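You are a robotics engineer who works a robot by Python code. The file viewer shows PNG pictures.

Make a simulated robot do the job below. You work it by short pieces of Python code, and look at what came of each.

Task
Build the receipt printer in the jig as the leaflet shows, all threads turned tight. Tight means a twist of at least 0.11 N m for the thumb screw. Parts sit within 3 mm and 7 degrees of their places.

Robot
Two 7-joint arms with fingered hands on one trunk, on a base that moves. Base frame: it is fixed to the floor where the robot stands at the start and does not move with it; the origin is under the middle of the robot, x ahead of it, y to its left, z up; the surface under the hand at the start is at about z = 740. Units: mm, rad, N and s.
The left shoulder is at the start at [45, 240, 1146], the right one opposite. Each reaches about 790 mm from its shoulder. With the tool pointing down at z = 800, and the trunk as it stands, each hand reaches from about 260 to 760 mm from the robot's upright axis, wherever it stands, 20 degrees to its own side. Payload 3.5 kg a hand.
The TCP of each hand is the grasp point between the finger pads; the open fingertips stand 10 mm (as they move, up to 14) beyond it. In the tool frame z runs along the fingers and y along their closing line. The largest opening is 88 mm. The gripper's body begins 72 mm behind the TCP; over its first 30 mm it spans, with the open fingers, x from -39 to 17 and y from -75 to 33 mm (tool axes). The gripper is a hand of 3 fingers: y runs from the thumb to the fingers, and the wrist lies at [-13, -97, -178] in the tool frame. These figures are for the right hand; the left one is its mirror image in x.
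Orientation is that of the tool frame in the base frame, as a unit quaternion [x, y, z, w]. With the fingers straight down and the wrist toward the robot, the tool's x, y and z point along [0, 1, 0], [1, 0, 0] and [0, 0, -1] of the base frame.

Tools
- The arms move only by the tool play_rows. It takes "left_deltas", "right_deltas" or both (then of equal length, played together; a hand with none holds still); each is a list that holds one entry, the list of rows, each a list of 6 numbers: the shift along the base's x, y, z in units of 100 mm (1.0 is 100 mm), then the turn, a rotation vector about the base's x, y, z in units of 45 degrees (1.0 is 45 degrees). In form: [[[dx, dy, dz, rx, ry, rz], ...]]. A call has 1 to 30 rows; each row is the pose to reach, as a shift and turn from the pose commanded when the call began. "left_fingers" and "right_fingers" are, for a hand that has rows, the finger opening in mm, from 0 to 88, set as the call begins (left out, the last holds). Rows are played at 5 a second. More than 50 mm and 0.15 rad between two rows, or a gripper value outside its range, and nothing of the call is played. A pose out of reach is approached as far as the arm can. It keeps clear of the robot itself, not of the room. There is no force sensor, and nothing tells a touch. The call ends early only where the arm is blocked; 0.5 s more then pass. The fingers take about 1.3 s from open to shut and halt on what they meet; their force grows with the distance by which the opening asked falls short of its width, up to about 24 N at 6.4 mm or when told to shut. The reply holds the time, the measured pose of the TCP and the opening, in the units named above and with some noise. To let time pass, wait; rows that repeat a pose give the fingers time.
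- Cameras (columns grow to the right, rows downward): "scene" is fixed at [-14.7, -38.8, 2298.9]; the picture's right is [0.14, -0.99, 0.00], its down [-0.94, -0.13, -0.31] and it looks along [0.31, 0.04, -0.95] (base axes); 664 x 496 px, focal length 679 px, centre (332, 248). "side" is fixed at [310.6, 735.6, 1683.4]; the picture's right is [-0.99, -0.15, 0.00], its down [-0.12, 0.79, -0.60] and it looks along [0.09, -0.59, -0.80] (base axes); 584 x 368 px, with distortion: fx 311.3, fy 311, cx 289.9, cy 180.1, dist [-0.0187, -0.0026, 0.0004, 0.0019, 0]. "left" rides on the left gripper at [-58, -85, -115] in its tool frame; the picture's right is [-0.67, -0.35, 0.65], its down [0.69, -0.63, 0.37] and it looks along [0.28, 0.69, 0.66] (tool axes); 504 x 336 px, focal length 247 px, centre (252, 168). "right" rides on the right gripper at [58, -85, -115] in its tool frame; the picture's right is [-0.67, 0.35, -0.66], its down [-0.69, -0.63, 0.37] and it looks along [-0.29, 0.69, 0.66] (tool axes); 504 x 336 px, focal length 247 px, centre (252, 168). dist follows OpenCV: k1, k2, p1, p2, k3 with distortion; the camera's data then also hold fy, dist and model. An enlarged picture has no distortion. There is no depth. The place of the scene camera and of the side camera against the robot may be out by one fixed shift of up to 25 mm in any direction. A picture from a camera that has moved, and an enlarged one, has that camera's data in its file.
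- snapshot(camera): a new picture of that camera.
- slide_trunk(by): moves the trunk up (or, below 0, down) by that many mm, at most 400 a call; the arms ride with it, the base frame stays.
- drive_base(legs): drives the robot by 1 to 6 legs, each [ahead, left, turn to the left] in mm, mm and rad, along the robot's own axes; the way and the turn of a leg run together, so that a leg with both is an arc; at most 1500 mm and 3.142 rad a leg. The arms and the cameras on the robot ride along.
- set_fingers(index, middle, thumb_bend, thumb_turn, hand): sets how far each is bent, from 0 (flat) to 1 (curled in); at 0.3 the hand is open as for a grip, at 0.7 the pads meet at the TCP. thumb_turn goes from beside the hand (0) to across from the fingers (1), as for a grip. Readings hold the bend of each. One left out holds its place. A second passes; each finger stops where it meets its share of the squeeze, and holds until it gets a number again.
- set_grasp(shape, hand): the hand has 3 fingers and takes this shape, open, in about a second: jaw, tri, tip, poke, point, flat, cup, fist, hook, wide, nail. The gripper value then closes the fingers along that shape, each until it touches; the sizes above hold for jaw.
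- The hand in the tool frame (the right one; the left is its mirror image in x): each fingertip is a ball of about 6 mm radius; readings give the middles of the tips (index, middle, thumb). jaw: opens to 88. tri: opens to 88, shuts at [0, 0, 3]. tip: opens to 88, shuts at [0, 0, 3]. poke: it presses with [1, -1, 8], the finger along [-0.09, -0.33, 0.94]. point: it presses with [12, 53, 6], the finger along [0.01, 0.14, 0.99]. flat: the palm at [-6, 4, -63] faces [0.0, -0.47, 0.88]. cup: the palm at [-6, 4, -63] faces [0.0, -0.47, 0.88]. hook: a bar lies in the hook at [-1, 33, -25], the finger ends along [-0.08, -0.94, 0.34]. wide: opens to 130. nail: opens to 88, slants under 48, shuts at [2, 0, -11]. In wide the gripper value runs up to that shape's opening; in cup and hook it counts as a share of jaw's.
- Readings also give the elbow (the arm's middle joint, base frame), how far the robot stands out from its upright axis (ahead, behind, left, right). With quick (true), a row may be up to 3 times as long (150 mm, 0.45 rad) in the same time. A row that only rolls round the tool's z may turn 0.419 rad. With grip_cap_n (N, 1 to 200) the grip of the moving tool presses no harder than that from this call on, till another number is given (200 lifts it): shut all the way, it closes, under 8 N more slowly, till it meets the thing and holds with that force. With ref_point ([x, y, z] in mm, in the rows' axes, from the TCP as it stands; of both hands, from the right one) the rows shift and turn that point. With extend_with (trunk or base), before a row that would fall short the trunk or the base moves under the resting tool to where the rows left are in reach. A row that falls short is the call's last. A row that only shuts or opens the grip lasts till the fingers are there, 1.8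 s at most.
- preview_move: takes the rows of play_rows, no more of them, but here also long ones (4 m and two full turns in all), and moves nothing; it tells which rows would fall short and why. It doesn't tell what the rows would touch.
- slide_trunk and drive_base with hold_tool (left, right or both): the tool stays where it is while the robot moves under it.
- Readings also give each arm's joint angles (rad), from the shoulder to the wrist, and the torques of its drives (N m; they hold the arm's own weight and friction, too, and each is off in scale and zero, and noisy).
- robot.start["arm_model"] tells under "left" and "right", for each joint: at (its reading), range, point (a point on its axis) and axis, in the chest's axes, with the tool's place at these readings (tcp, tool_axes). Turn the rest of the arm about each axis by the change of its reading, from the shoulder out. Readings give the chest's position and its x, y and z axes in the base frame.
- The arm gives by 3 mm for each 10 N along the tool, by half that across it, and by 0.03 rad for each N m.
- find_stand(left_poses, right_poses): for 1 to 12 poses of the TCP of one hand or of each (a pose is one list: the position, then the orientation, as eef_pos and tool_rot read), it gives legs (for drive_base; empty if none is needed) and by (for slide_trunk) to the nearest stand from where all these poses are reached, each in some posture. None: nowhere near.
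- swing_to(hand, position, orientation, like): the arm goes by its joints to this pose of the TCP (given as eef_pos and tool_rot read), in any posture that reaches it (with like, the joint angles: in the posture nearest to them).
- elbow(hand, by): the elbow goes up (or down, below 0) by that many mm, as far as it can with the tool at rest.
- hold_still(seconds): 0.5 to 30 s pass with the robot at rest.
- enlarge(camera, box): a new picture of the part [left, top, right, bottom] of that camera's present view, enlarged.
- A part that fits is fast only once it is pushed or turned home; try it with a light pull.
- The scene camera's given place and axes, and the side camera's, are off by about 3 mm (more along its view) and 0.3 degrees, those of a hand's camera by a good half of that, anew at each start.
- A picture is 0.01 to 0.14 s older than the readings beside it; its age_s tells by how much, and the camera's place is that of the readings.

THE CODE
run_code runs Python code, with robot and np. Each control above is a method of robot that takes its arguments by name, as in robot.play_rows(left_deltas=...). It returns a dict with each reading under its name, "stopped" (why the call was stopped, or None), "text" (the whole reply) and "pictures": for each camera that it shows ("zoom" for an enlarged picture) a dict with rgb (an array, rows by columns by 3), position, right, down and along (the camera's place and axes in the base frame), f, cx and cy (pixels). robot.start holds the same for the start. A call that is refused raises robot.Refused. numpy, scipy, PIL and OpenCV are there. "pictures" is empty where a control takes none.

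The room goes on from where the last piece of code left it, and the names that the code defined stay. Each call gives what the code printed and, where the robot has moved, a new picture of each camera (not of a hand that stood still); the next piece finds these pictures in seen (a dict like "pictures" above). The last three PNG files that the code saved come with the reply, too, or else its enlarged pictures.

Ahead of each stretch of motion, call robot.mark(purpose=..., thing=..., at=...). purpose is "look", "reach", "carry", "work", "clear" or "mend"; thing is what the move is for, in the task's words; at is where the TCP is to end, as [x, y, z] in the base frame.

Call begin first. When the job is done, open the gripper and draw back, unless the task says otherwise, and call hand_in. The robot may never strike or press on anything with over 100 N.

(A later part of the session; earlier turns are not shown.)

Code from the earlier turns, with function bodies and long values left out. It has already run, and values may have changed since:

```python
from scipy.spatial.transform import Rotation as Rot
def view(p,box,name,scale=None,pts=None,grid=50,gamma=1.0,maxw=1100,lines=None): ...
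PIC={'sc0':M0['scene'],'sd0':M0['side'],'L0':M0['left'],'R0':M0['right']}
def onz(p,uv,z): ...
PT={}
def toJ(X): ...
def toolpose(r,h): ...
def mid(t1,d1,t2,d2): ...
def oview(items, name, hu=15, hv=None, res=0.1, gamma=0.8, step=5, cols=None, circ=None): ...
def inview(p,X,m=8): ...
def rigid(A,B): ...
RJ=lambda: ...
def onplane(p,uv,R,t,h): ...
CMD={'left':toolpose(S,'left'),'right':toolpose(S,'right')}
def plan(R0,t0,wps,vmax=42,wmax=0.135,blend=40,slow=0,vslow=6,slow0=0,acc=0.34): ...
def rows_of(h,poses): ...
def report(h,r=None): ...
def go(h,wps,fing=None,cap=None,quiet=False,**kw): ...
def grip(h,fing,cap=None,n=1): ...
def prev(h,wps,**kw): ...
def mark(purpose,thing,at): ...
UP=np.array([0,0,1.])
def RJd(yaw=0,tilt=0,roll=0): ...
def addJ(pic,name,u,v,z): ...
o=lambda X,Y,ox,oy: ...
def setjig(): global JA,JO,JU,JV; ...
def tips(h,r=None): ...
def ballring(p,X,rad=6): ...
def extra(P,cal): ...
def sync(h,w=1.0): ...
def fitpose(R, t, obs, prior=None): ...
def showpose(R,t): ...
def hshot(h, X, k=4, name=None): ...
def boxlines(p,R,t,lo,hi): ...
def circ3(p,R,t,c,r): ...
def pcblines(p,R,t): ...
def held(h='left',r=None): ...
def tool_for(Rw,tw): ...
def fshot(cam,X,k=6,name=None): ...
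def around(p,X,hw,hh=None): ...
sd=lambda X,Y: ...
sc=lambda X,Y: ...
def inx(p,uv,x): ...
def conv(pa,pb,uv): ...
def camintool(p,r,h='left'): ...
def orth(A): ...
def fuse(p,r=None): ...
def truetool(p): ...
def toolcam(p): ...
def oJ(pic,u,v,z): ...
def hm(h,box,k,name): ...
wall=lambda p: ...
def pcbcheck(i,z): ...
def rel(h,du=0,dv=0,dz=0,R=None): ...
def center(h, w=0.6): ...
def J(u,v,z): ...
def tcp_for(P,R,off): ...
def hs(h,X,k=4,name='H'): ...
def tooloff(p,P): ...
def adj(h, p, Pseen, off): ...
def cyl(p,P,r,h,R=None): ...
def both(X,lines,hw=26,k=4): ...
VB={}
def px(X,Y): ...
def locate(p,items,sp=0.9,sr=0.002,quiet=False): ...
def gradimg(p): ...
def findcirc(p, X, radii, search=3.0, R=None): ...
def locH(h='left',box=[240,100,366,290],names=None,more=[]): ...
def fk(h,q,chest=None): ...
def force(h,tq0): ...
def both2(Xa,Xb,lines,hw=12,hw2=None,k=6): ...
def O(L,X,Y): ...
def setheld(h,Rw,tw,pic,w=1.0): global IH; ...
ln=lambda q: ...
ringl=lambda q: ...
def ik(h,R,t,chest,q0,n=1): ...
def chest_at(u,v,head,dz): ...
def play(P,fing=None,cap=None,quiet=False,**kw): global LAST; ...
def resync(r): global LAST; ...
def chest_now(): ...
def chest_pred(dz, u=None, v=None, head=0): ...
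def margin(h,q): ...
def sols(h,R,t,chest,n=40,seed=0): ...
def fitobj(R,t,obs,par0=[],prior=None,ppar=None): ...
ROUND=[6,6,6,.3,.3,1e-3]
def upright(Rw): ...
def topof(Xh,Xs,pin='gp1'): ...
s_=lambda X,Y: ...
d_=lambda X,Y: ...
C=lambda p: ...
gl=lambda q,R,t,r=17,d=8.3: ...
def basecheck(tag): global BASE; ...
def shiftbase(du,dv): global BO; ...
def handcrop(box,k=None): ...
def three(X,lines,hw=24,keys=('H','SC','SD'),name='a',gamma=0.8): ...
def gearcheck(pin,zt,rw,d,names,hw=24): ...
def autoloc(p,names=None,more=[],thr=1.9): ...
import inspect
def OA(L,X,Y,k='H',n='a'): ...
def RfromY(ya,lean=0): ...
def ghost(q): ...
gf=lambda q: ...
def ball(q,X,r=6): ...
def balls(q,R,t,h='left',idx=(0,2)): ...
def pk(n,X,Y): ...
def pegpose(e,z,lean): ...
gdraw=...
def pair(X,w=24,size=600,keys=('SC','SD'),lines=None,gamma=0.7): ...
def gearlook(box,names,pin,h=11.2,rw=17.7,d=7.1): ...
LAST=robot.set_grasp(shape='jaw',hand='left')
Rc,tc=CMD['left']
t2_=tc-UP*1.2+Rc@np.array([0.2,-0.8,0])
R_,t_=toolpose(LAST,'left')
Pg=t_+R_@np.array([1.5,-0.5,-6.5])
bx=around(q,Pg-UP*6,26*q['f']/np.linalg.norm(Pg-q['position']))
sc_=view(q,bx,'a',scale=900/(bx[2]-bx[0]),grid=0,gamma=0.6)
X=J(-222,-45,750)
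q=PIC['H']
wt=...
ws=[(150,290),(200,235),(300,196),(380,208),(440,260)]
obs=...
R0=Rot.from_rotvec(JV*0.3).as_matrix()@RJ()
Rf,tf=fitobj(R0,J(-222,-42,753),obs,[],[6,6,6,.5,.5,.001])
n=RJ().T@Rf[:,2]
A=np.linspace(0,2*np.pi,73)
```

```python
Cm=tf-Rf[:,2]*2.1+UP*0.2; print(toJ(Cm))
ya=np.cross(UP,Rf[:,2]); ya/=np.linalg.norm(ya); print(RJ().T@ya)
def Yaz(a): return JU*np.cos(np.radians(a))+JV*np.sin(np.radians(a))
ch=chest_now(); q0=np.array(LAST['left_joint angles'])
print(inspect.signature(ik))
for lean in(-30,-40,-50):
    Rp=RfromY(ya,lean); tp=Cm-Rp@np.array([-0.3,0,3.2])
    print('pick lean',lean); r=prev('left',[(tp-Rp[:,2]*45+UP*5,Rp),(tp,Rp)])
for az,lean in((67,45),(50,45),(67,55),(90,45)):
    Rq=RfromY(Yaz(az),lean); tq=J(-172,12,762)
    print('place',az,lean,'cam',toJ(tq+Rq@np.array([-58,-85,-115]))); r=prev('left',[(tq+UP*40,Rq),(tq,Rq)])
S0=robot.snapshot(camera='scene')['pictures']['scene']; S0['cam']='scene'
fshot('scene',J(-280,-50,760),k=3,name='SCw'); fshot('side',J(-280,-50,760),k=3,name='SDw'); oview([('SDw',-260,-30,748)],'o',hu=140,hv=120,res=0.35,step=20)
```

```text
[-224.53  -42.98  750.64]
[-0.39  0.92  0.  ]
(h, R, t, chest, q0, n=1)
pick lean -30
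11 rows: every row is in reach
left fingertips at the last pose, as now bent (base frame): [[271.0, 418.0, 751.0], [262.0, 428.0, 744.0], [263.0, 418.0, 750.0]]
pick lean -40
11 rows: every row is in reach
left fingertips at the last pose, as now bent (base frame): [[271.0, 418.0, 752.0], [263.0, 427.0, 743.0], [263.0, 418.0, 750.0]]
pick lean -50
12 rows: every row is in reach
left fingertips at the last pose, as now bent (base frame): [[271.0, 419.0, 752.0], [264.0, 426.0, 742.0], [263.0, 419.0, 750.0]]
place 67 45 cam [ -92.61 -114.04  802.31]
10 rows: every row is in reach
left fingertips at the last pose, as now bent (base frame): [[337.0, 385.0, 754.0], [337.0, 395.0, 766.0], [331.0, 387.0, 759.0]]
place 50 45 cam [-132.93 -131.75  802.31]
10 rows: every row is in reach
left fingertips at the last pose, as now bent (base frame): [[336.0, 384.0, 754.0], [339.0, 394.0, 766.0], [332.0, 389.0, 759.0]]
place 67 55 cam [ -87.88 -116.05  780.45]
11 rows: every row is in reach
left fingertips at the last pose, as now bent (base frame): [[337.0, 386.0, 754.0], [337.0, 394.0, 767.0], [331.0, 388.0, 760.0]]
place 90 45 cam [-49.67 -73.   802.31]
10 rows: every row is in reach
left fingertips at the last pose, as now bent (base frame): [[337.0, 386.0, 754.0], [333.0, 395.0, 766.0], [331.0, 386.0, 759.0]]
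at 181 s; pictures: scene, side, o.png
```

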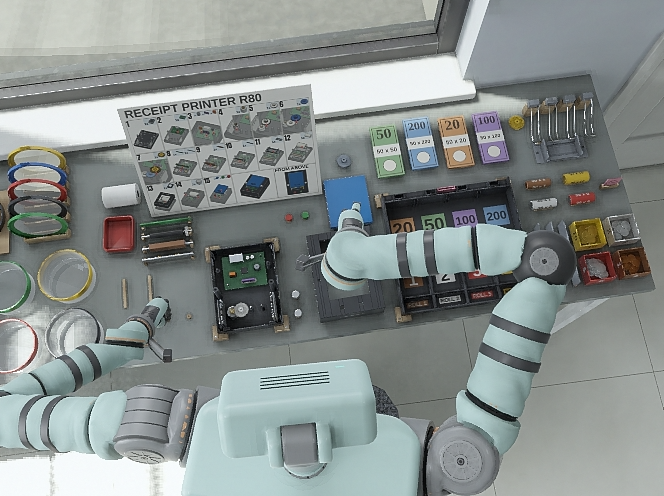

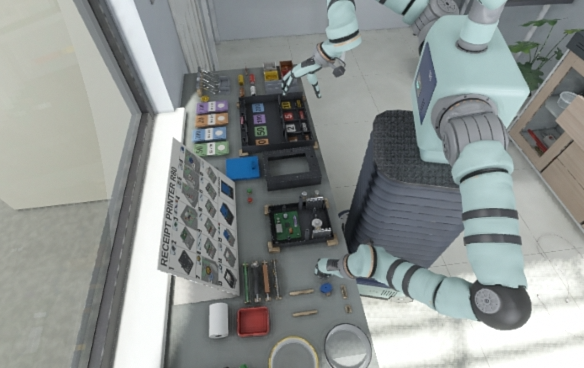

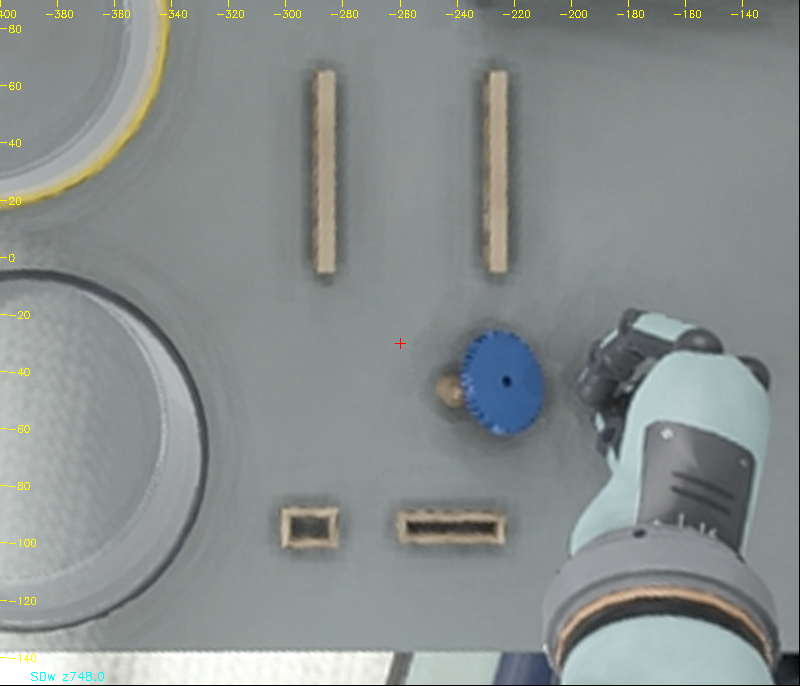

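```python
Rp=RfromY(ya,-35); tp=Cm-Rp@np.array([-0.3,-0.8,3.2])-JU*0.8-JV*0.8
mark('mend','blue gear',tp)
w=[rel('left',dz=18,du=-10),(tp-Rp[:,2]*40+UP*4,Rp)]
go('left',w,blend=12)
LAST=robot.set_grasp(shape='tip',hand='left')
grip('left',45,20)
go('left',[(tp-Rp[:,2]*20,Rp),(tp-Rp[:,2]*4,Rp)],cap=5,vmax=14,blend=5)
print(LAST['left_fingertips'])
def looktilt():
    hm('left',[215,120,385,290],4,'H'); PT['_g']=tf
    e=autoloc('H',['peg2','peg1'],more=[(tf,findcirc('H',tf,[2.2,17.3],R=Rf)[0])])
    R_,t_=truetool('H'); print('true',toJ(t_),'cmd',toJ(CMD['left'][1]),'gear centre in tool',R_.T@(Cm-t_),'normal',R_.T@Rf[:,2])
    fshot('scene',Cm,name='SC'); fshot('side',Cm,name='SD')
    three(Cm+UP*2,lambda q:gf(q)+balls(q,R_,t_),hw=38); return R_,t_
R_,t_=looktilt()
```

```text
left t=183.4 J [-247.66  -51.18  788.8 ] off [ 1.02  1.64 -1.06] rot off [ 0.11 -0.24 -0.05] open 0.1 
left t=185.4 J [-246.56  -50.99  789.1 ] off [ 2.13  1.83 -0.76] rot off [ 0.   -0.15 -0.02] open 45.7 
left t=186.9 J [-228.17  -44.27  753.3 ] off [ 1.51  0.48 -3.07] rot off [ 0.04 -0.32 -0.08] open 45.4 
[[0.0, 29.4, 4.9], [7.0, -2.9, -39.0], [-0.3, -29.3, 3.4]]
[('peg2', 2.8)]
perr [-0.99  0.17  2.42] [ 0.1  -0.03 -0.05] res [-0.2 -0.3  0.2  0.3]
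true [-229.85  -44.29  755.81] cmd [-229.67  -44.75  756.37] gear centre in tool [-1.44 -0.86  7.34] normal [-0.92  0.   -0.39]
at 187 s; pictures: scene, left, side, a.png
```

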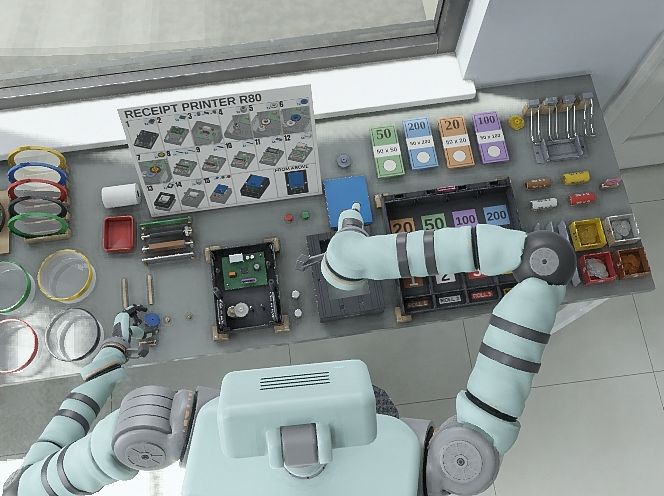

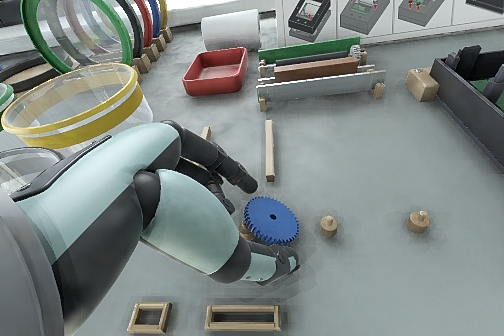

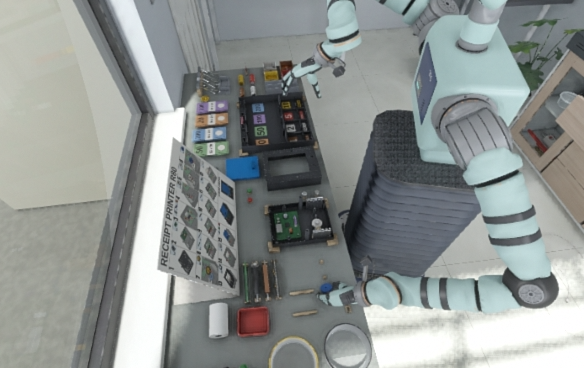

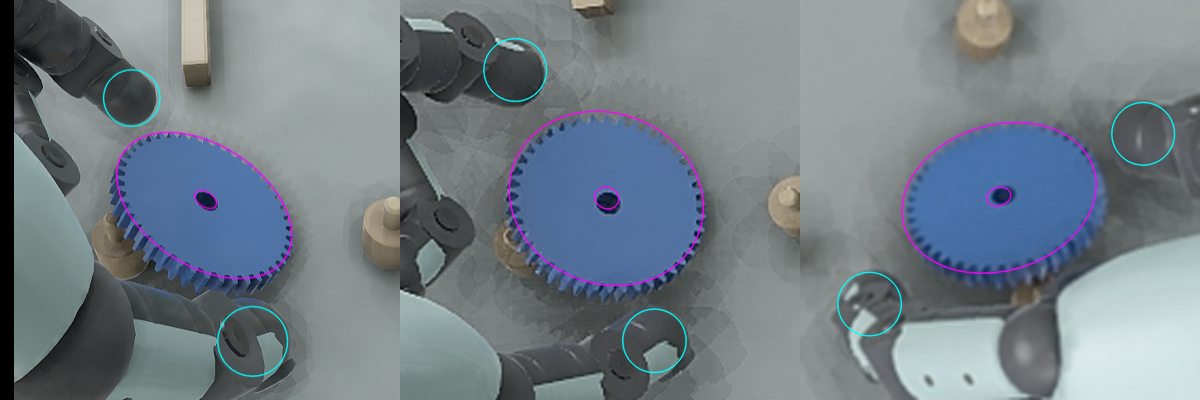

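```python
go('left',[(CMD['left'][1]+R_@np.array([-1.1,-0.5,4.1]),Rp)],vmax=4)
R_,t_=looktilt()
c=R_.T@(Cm-t_); nn=R_.T@Rf[:,2]; b=np.array([-0.35,c[1],3.2])-c; print('balls: along normal',b@nn,'in plane',b-nn*(b@nn))
```

```text
left t=188.0 J [-225.81  -41.63  751.7 ] off [ 0.66  2.31 -1.95] rot off [ 0.   -0.15 -0.02] open 45.4 
[('peg2', 2.4)]
perr [-0.87  0.13  1.94] [-0.04 -0.03  0.17] res [-0.3  1.   0.2 -1.2]
true [-227.3   -42.13  754.16] cmd [-226.47  -43.94  753.65] gear centre in tool [ 0.23 -1.86  4.14] normal [-0.92 -0.   -0.39]
balls: along normal 0.8958473180726118 in plane [ 0.25  0.   -0.6 ]
at 188 s; pictures: scene, side, a.png
```

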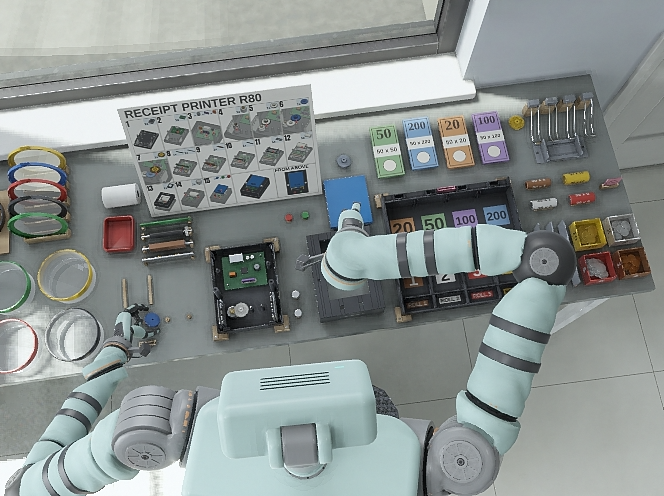

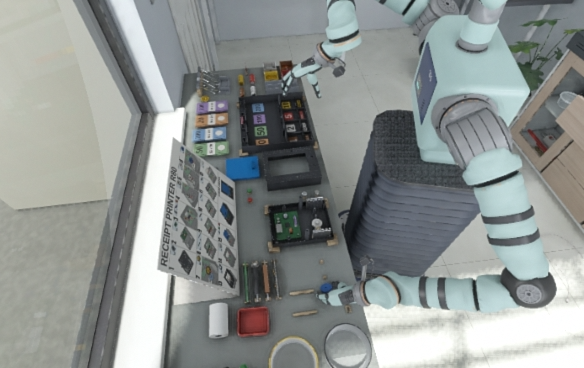

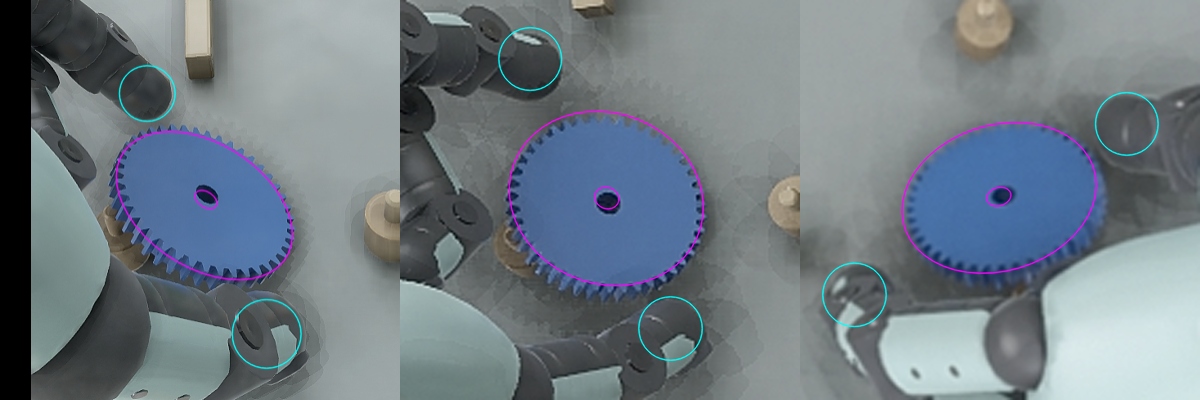

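```python
tf_=tf-JV*0.6; Cm_=Cm-JV*0.6
PIC['H'].pop('perr',None)
e=autoloc('H',['peg2'],more=[(tf_,findcirc('H',tf_,[2.2],R=Rf,search=4)[0])])
R_,t_=truetool('H'); c=R_.T@(Cm_-t_); nn=R_.T@Rf[:,2]; b=np.array([-0.35,c[1],3.2])-c; print(toJ(t_),c,'balls: along normal',b@nn,'in plane',b-nn*(b@nn))
three(Cm+UP*2,lambda q:[circ3(q,Rf,tf_,(0,0,0),17.7),circ3(q,Rf,tf_,(0,0,0),2.2)]+balls(q,R_,t_),hw=38)
```

```text
[('peg2', 2.4)]
perr [-0.87  0.02  1.72] [-0.04 -0.03  0.17] res [-0.2  1.2  0.2 -1.5]
[-227.3   -42.26  753.92] [ 0.24 -2.29  3.85] balls: along normal 0.7965035642939426 in plane [ 0.14  0.   -0.34]
at 188 s; pictures: a.png
```

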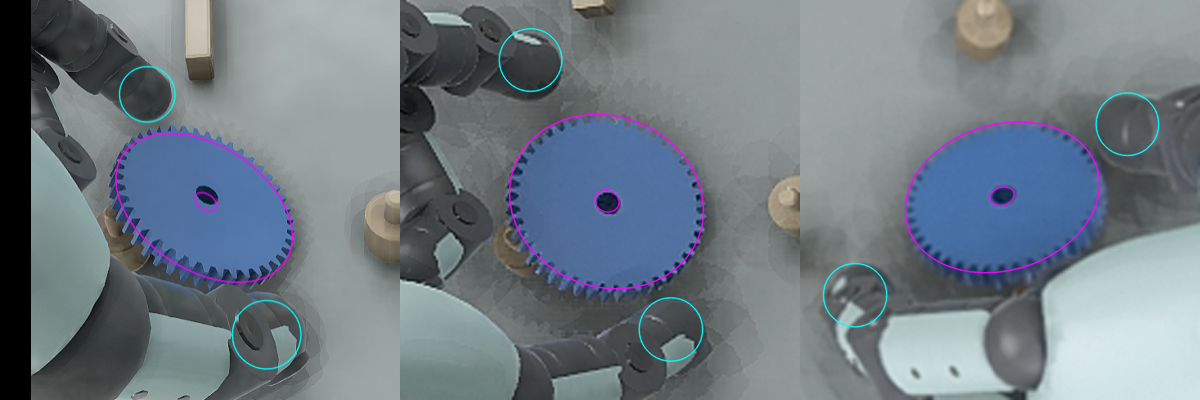

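```python
grip('left',0,5); ft=np.array(LAST['left_fingertips']); print(ft)
hs('left',Cm,4); fshot('scene',Cm,name='SC'); fshot('side',Cm,name='SD')
three(Cm+UP*2,lambda q:[circ3(q,Rf,tf_,(0,0,0),17.7),circ3(q,Rf,tf_,(0,0,0),2.2)] if q['cam']!='left' else [],hw=28)
```

```text
left t=189.4 J [-225.94  -41.7   751.7 ] off [ 0.54  2.24 -1.95] rot off [ 0.11 -0.24 -0.05] open 24.8 
[[  0.8  18.4   3.8]
 [  7.8  -3.4 -43.5]
 [ -0.2 -19.3   3.1]]
at 189 s; pictures: scene, left, side, a.png
```

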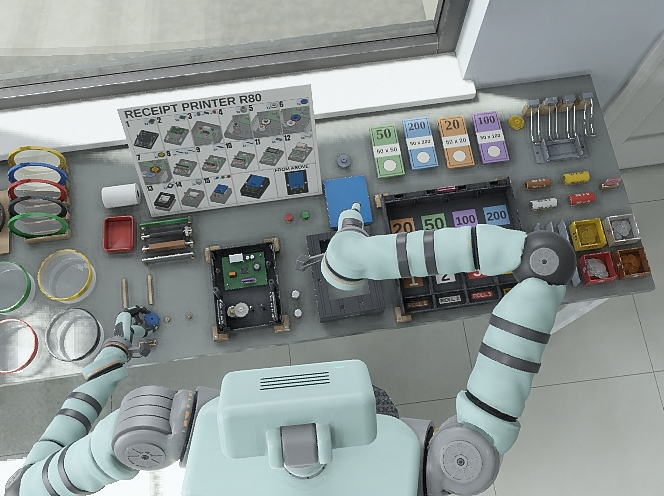

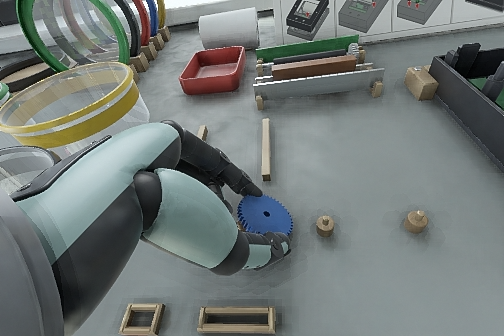

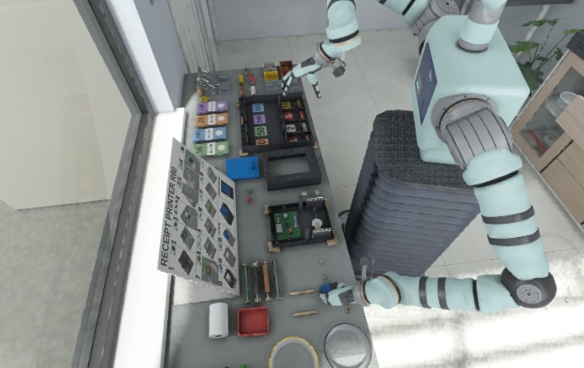

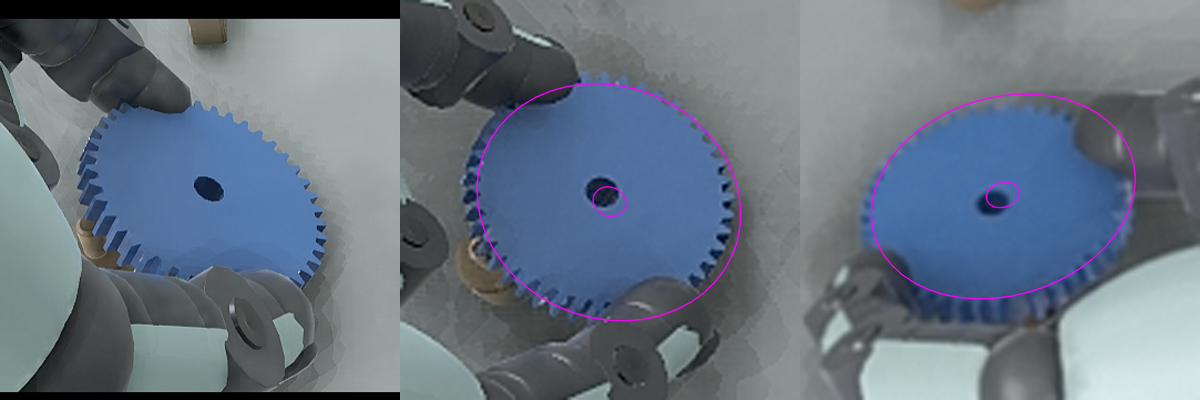

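```python
cin=np.array([0,-0.3,3.5]); Rc,tc=CMD['left']; IHn=Rc.T@Rf
Rq=RfromY(Yaz(50),50); tq=J(-172,12,759.5)-Rq@cin
Rm=RfromY(Yaz(80),8)
w=[(tc+UP*24,Rc),(J(-198,-14,783),Rm),(tq+UP*12,Rq),(tq,Rq)]
r=prev('left',w,blend=10,slow0=8,slow=5)
if 'every row' in r['text']:
    go('left',w,cap=3,blend=10,slow0=8,slow=5); print(LAST['left_fingertips'])
    R_,t_=toolpose(LAST,'left'); Cg=t_+R_@cin
    hs('left',Cg,3.5); fshot('scene',Cg,name='SC'); fshot('side',Cg,name='SD')
    three(Cg,lambda q:gdraw(q,R_@IHn,Cg),hw=32)
```

```text
18 rows: every row is in reach
left fingertips at the last pose, as now bent (base frame): [[352.0, 378.0, 759.0], [320.0, 358.0, 794.0], [318.0, 393.0, 759.0]]
left t=193.5 J [-168.11   11.91  759.6 ] off [ 1.65  1.41 -2.15] rot off [-0.22 -0.14  0.15] open 22.3 
[[0.0, 19.1, 3.5], [6.4, -3.1, -45.0], [0.8, -19.7, 3.0]]
at 193 s; pictures: scene, left, side, a.png
```

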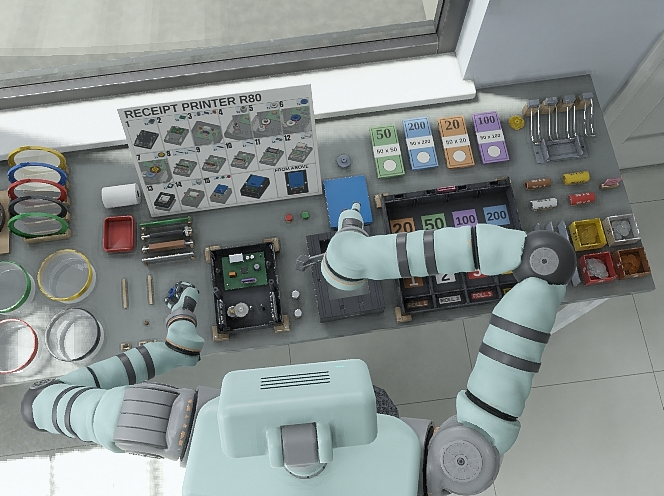

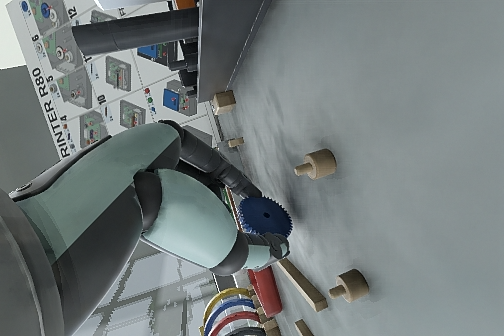

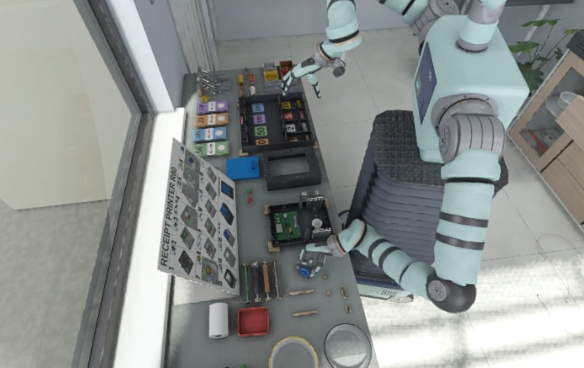

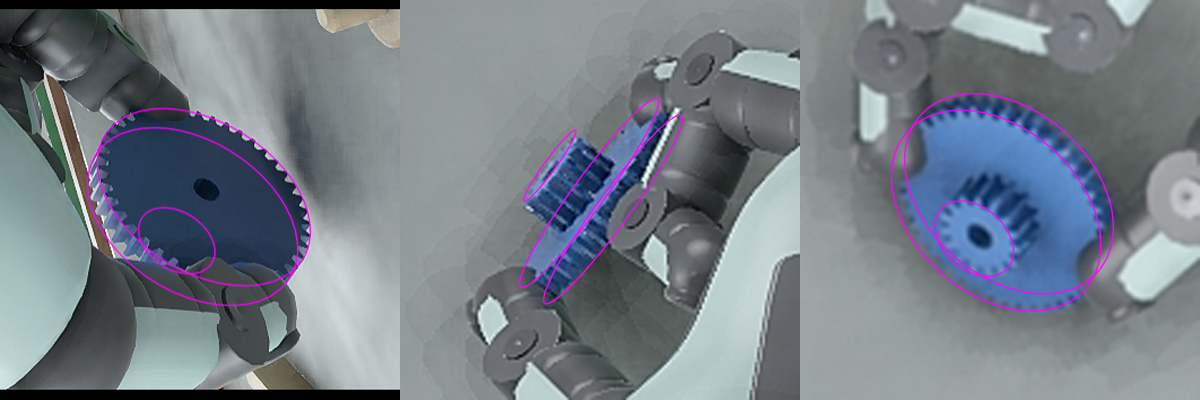

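```python
grip('left',50,5)
X=J(-165,6,745)
fshot('scene',X,name='SC'); fshot('side',X,name='SD')
oview([('SC',-165,6,744.5),('SD',-165,6,744.5)],'o',hu=55,res=0.2,step=10)
```

```text
left t=194.9 J [-168.2    11.94  759.6 ] off [ 1.55  1.44 -2.15] rot off [-0.29 -0.27  0.13] open 49.4
at 195 s; pictures: scene, left, side, o.png
```

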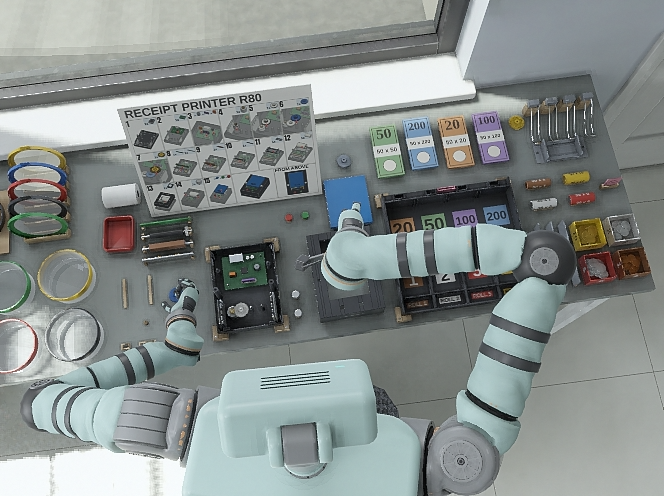

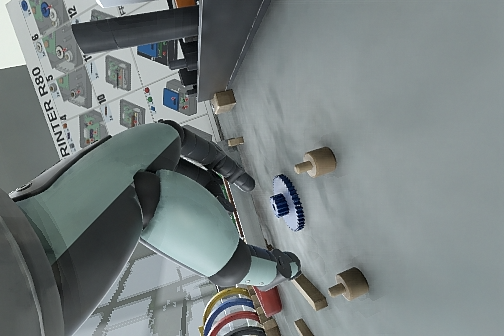

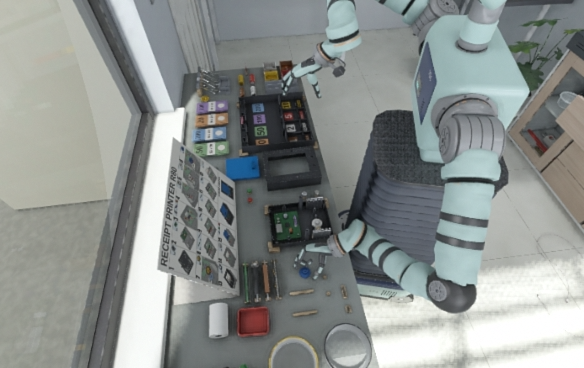

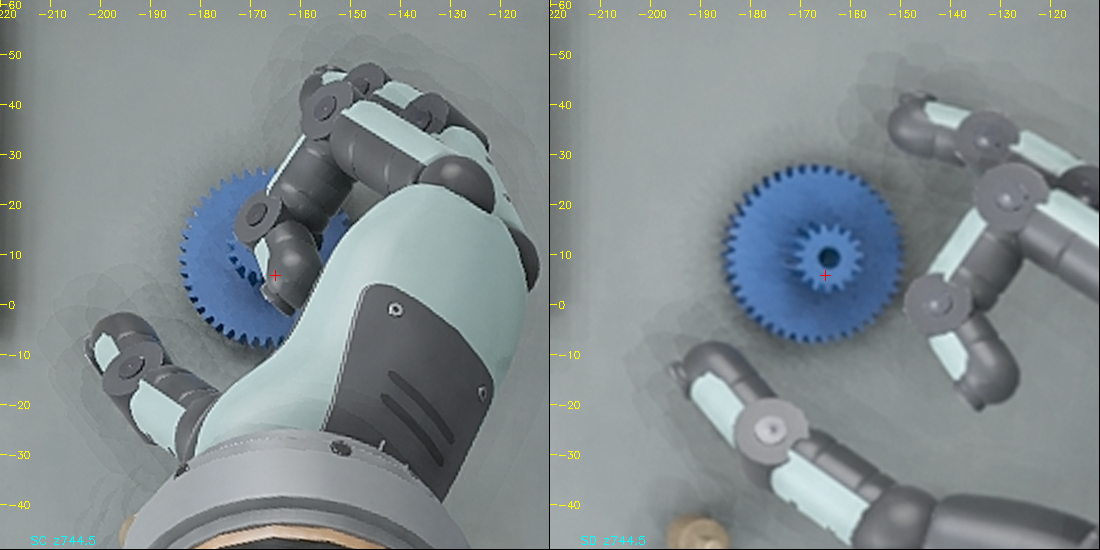

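```python
X=J(-166.8,10,751.8); uv2,s2=findcirc('SD',X,[2.2]); Pb=onz(PIC['SD'],uv2,751.6); print(toJ(Pb),s2)
PT['bg']=Pb; P=Pb
Rg=RJd(-20)
G=P.copy(); G[2]=735.8; G=G-Rg@np.array([-1.5,-1,0])-JU*0.8-JV*0.3
w=[rel('left',dz=10),(G+UP*32,Rg)]
r=prev('left',w,blend=8)
if 'every row' in r['text']:
    go('left',w,blend=8)
    LAST=robot.set_grasp(shape='nail',hand='left')
    grip('left',44,20)
    go('left',[(G+UP*7,Rg)],cap=5)
    TQ0=np.array(LAST['left_joint torques']); print(LAST['left_fingertips'])
    fshot('scene',P,name='SC'); fshot('side',P,name='SD')
    hs('left',P-UP*4,3.5); locH('left',box=[230,120,390,290],names=['bg','peg2','peg1'])
    R_,t_=truetool('H'); print('true tcp',toJ(t_),'cmd',toJ(CMD['left'][1]),'gear in tool',tooloff('H',P))
    three(P-UP*4,lambda q:gl(q,RJ(),P,17.7,7.1)+balls(q,R_,t_),hw=38)
```

```text
[-166.7    10.18  751.6 ] 2.34682240711447
10 rows: every row is in reach
left fingertips at the last pose, as now bent (base frame): [[366.0, 380.0, 764.0], [333.0, 390.0, 807.0], [303.0, 384.0, 764.0]]
left t=197.4 J [-166.92   12.39  765.7 ] off [ 1.64  1.06 -2.1 ] rot off [-0.1  -0.31 -0.17] open 49.4 
left t=200.2 J [-166.79   12.15  765.6 ] off [ 1.78  0.81 -2.2 ] rot off [-0.05 -0.41 -0.17] open 44.0 
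left t=201.1 J [-167.19   12.89  742.2 ] off [ 1.37  1.55 -0.6 ] rot off [-0.15 -0.46 -0.17] open 43.7 
[[0.2, 28.8, -10.6], [7.6, -2.6, -39.7], [0.2, -29.2, -10.8]]
[('bg', 3.7), ('peg1', 1.9)]
perr [-0.32 -0.25  0.97] [ 0.03 -0.02 -0.  ] res [-0.1 -0.   0.   0. ]
true tcp [-168.29   12.26  742.75] cmd [-168.56   11.34  742.8 ] gear in tool [-2.29 -1.4  -8.83]
at 201 s; pictures: scene, left, side, a.png
```

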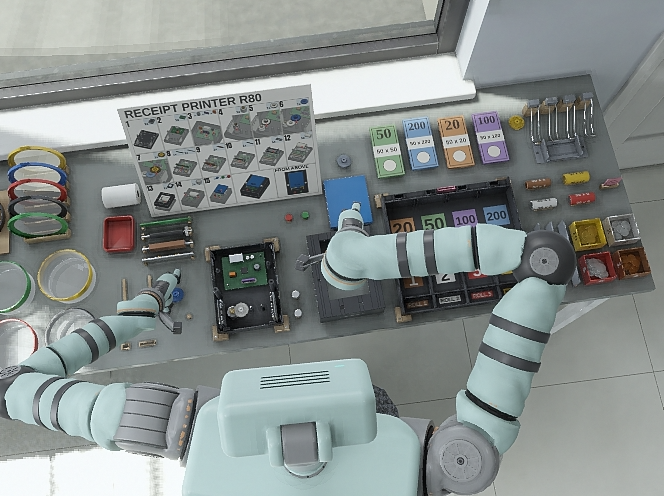

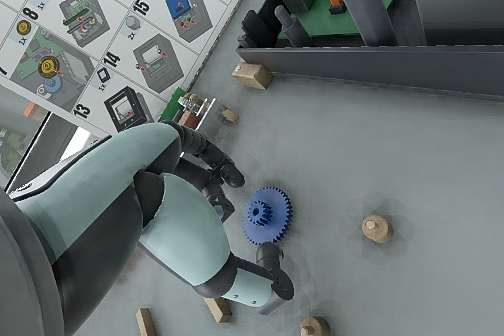

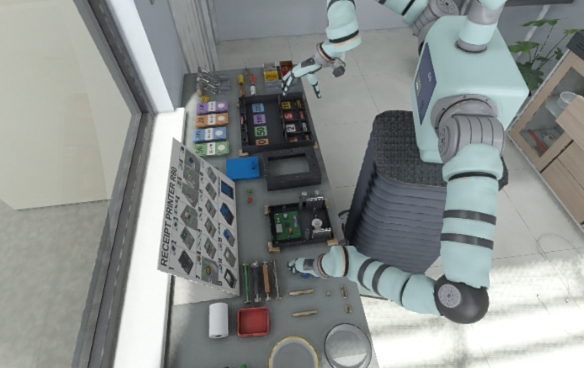

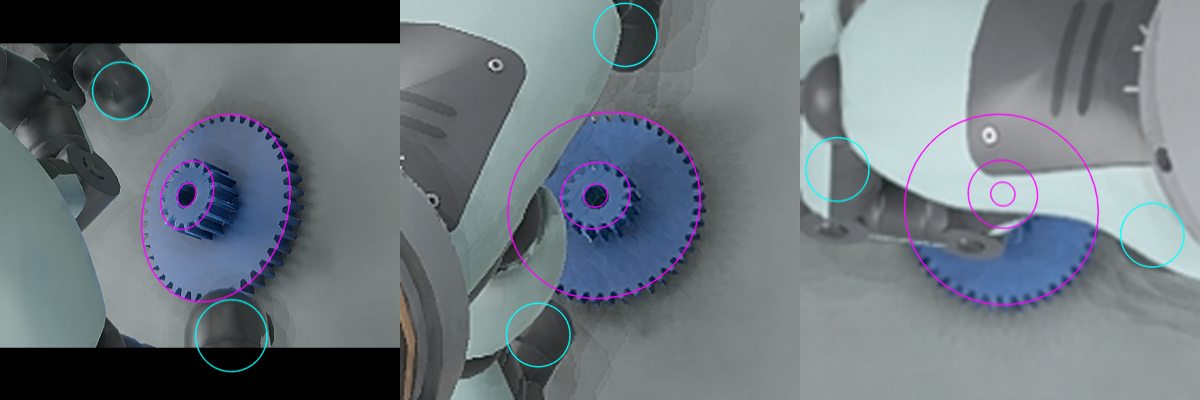

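```python
go('left',[rel('left',du=0.3,dv=-0.5,dz=-7.0)])
print('force',force('left',TQ0))
grip('left',0,7,n=5); print(LAST['left_fingertips'],force('left',TQ0))
if LAST['left_opening']>29: grip('left',0,7,n=3); print(LAST['left_fingertips'])
R_,t_=toolpose(LAST,'left')
hs('left',P-UP*4,4); fshot('scene',P,name='SC'); fshot('side',P,name='SD'); locH('left',box=[230,120,390,290],names=['bg','peg2','peg1'])
R_,t_=truetool('H'); print('true tcp',toJ(t_),'cmd',toJ(CMD['left'][1]),'gear in tool',tooloff('H',P))
three(P-UP*4,lambda q:gl(q,RJ(),P,17.7,7.1),hw=26)
```

```text
left t=201.8 J [-167.59   12.59  735.4 ] off [ 0.67  1.76 -0.4 ] rot off [-0.2  -0.36 -0.01] open 43.7 
force [-1.58 -2.22  7.17]
left t=203.3 J [-167.15   12.67  735.  ] off [ 1.11  1.83 -0.8 ] rot off [-0.1  -0.56 -0.01] open 27.4 
[[-2.7, 14.2, -11.4], [7.6, -2.6, -39.7], [-1.8, -25.9, -12.1]] [0.06 0.63 2.38]
[('bg', 3.6), ('peg1', 1.9)]
perr [0.39 2.77 2.41] [ 0.04 -0.1  -0.02] res [-0.1 -0. ]
true tcp [-167.14   15.25  738.1 ] cmd [-168.26   10.84  735.8 ] gear in tool [ -2.26  -4.56 -13.5 ]
at 203 s; pictures: scene, left, side, a.png
```

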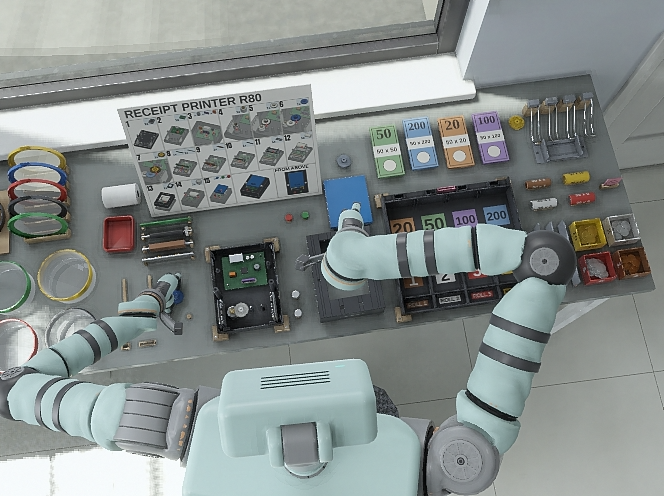

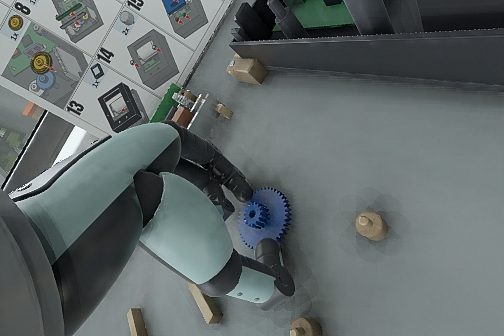

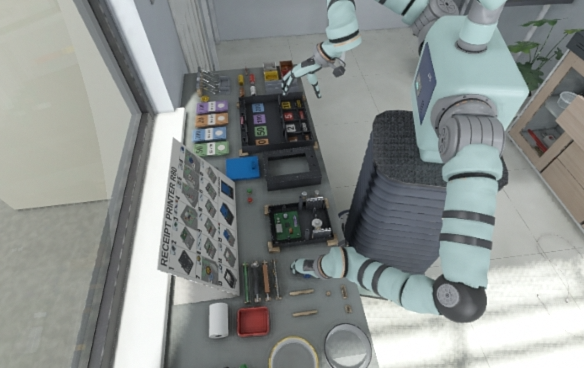

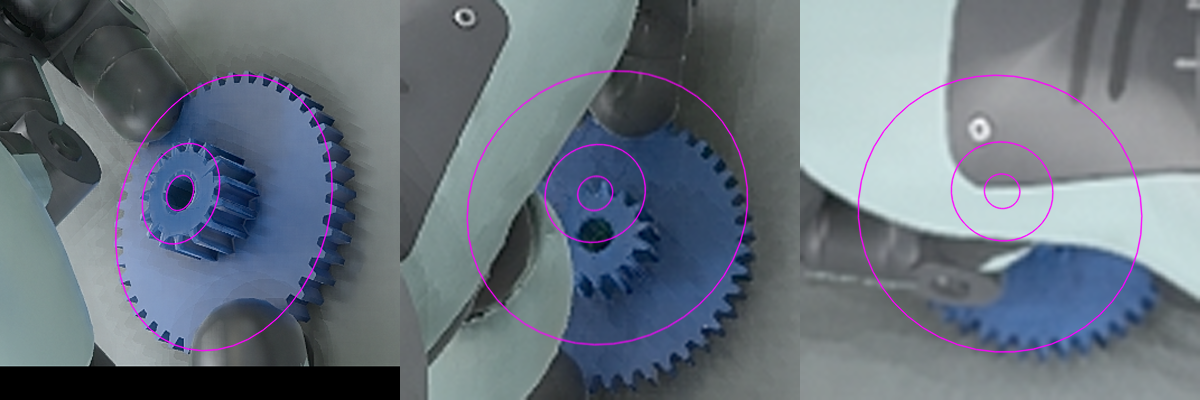

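```python
mark('carry','blue gear',PT['gp2']+UP*2)
go('left',[rel('left',dz=18)],vmax=8,acc=1); print(LAST['left_fingertips'])
R_,t_=toolpose(LAST,'left'); Pg=t_+R_@np.array([-2.5,-5.5,-14])
hs('left',Pg-UP*6,4); fshot('side',Pg,name='SD'); fshot('scene',Pg,name='SC')
q=PIC['H']; bx=around(q,Pg-UP*6,26*q['f']/np.linalg.norm(Pg-q['position'])); sc_=view(q,bx,'a',scale=900/(bx[2]-bx[0]),grid=0,gamma=0.6); VB['a']=(bx[0],bx[1],sc_)
pair(Pg-UP*5)
```

```text
left t=204.5 J [-163.83   12.62  751.4 ] off [ 4.44  1.78 -2.4 ] rot off [-0.1  -0.56 -0.01] open 24.4 
[[-2.0, 14.2, -10.0], [7.4, -2.6, -46.1], [-1.1, -24.4, -11.2]]
at 204 s; pictures: scene, left, side, a.png, bc.png
```

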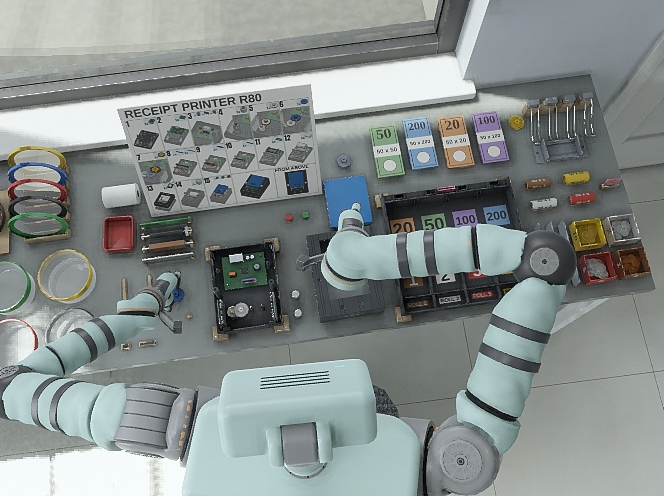

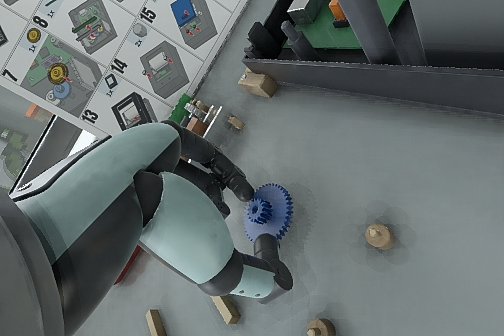

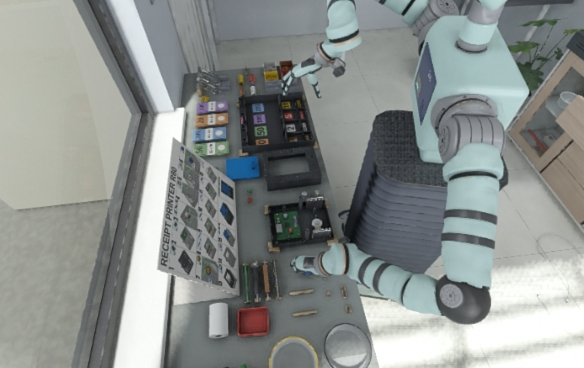

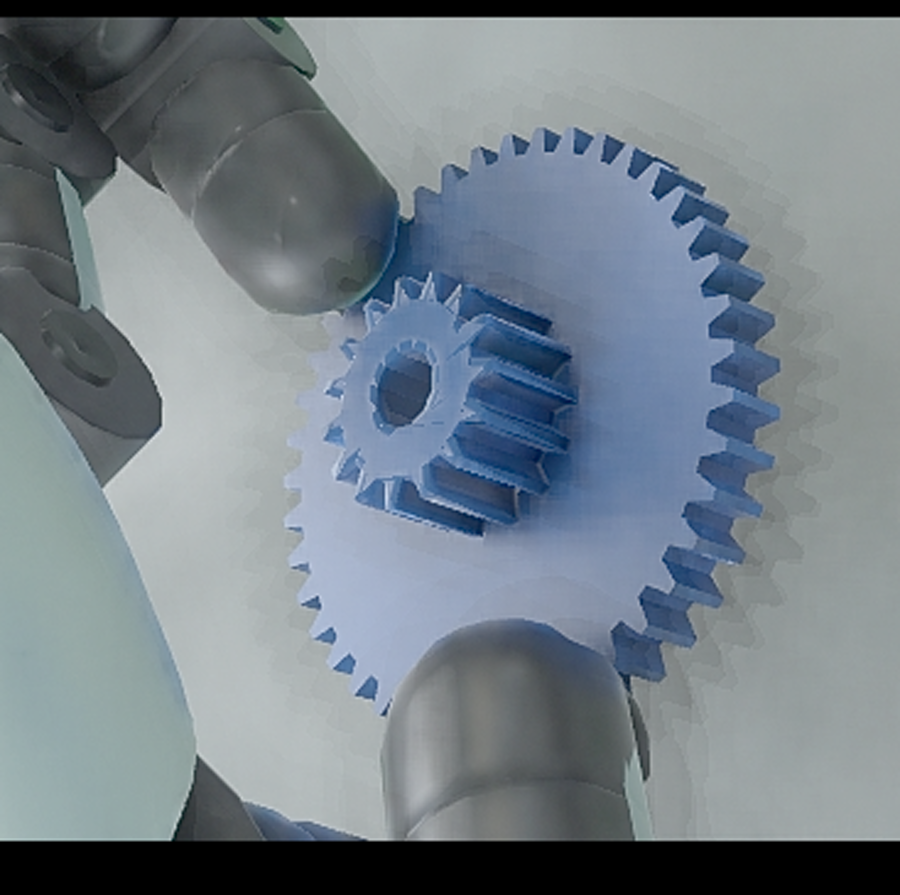

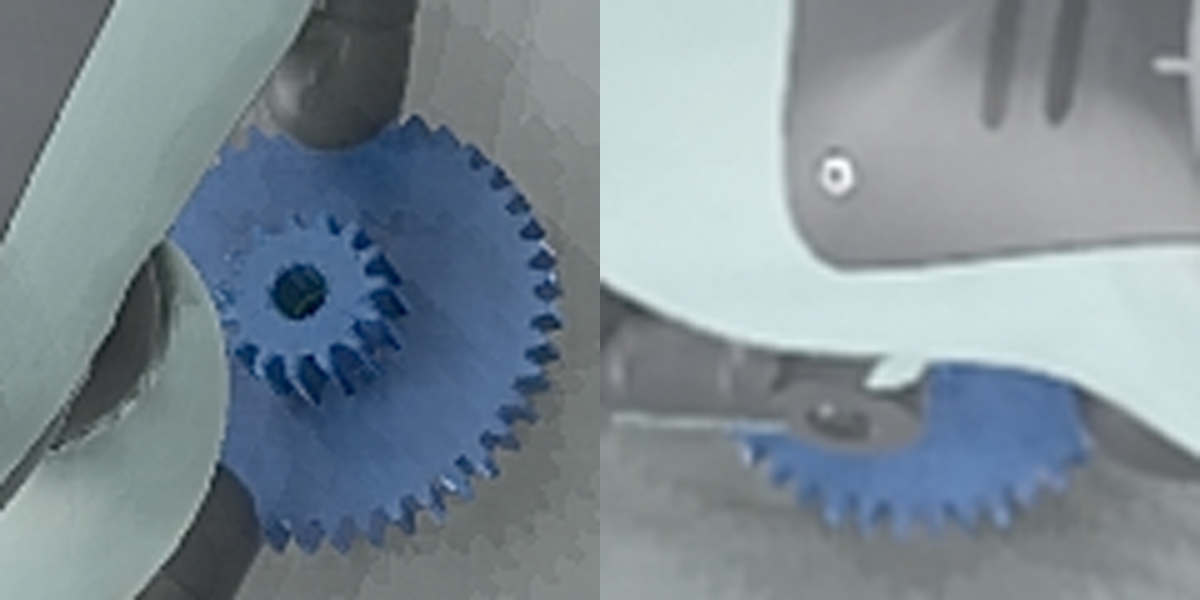

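```python
locH('left',box=[230,60,410,270],names=['peg1','jFL'])
wt=[(418,187),(447,165),(476,147),(507,135),(540,128),(572,127),(603,134),(632,147),(660,166),(684,194),(704,226),(720,263),(729,305),(732,353),(730,402),(325,312),(311,353),(298,396),(289,439),(286,482),(286,524),(290,565),(300,603),(313,636),(331,666),(352,692)]
pt_=[(400,279),(432,272),(461,286),(483,318),(368,303),(343,346),(329,394),(328,441),(338,478),(358,501),(386,511),(424,497)]
obs=[OA(lambda p:('c',17.7,-p[0]),*x) for x in wt]+[OA(lambda p:('c',p[1],0),*x) for x in pt_]+[OA((0,0,0),403,386)]+[OA((0,0,0),298,291,'SC','b')]*2+[OA(('c',17.7,-11.2),*x,'SD','c') for x in [(305,537),(265,533),(232,525),(345,535),(402,527),(440,503)]]
Rw,tw=fitobj(RJ(),Pg,obs,[7.1,6.65],ROUND,[0.3,0.3])
R_,t_=truetool('H'); print(tooloff('H',tw),'wheel mid',tooloff('H',tw-Rw[:,2]*9.1),'axis in tool',R_.T@Rw[:,2], 'true tcp',toJ(t_), 'cmd',toJ(CMD['left'][1]))
three(tw-UP*4,lambda q:gl(q,Rw,tw,17.7,7.1),hw=24)
```

```text
[('peg1', 2.2), ('jFL', 2.0)]
perr [-1.25 -0.36  0.13] [ 0.03  0.02 -0.08] res [-0.   0.1  0.  -0. ]
res/sigma [ 0.  -0.1  0.5  0.5  0.7  1.2  0.9  0.8  1.3  0.8  0.9  1.3  0.7 -0.2 -0.6  0.6 -0.6 -0.6 -0.2 -0.6 -0.2  0.5  0.5  0.7  0.7  1.2  0.9  0.9 -0.7 -1.   0.8 -0.8 -1.3
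 -1.1 -0.   0.5  1.2 -0.2  1.4  1.6  1.4 -1.1  1.4 -1.1  0.9  1.2  1.7  0.8  3.   1.7] par [6.95 6.71]
J [-162.52    6.26  765.43] rot [-4.14 -2.94  0.  ]
[ -5.24  -3.95 -13.71] wheel mid [-5.83 -4.41 -4.64] axis in tool [ 0.06  0.05 -1.  ] true tcp [-165.97   11.75  751.68] cmd [-168.26   10.84  753.8 ]
at 204 s; pictures: a.png
```

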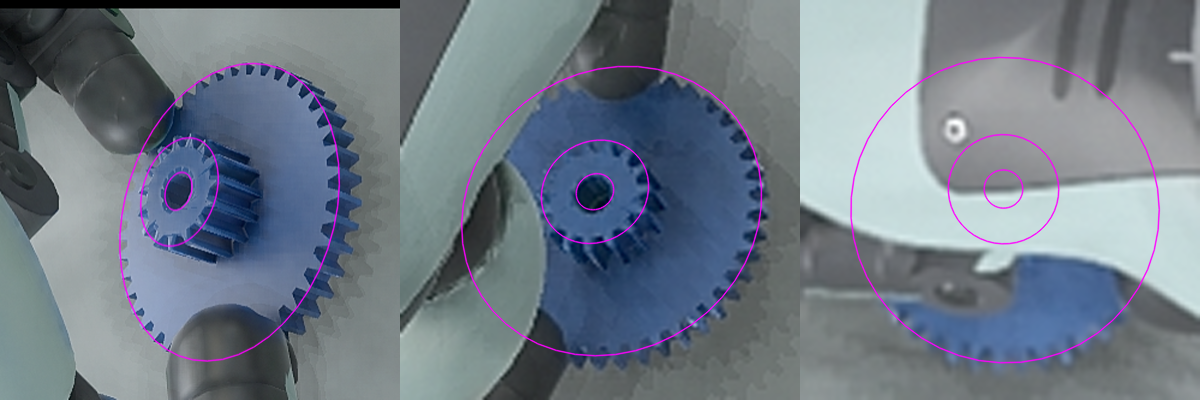

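```python
mark('mend','blue gear',CMD['left'][1]-UP*14)
go('left',[rel('left',dz=-13.5)],vmax=8,acc=1)
grip('left',43,7)
X=J(-163,6.5,751.6)
fshot('scene',X,name='SC'); uv,s=findcirc('SC',X,[2.2],search=5); P=onz(PIC['SC'],uv,751.6); PT['bg']=P; print(toJ(P),s)
fshot('side',P,name='SD'); hs('left',P-UP*4,3.5); locH('left',box=[230,120,400,290],names=['bg','peg1'])
R_,t_=truetool('H'); print('true tcp',toJ(t_),'cmd',toJ(CMD['left'][1]),'gear in tool',tooloff('H',P), LAST['left_fingertips'])
three(P-UP*4,lambda q:gl(q,RJ(),P,17.7,7.1)+balls(q,R_,t_),hw=38)
```

```text
left t=205.5 J [-165.3    12.22  738.3 ] off [ 2.96  1.39 -2.  ] rot off [-0.05 -0.41 -0.01] open 24.4 
left t=206.8 J [-165.08   12.26  738.4 ] off [ 3.18  1.43 -1.9 ] rot off [-0.05 -0.41 -0.01] open 42.5 
[-162.54    6.1   751.6 ] 2.8493790527155785
[('bg', 3.6), ('peg1', 2.0)]
perr [-0.69  0.37 -0.05] [0.01 0.01 0.04] res [ 0.   0.1 -0.  -0. ]
true tcp [-166.76   12.9   738.38] cmd [-168.26   10.84  740.3 ] gear in tool [ -6.38  -4.94 -13.18] [[-0.4, 26.7, -11.2], [7.0, -3.3, -40.0], [-1.3, -27.9, -11.6]]
at 207 s; pictures: scene, left, side, a.png
```

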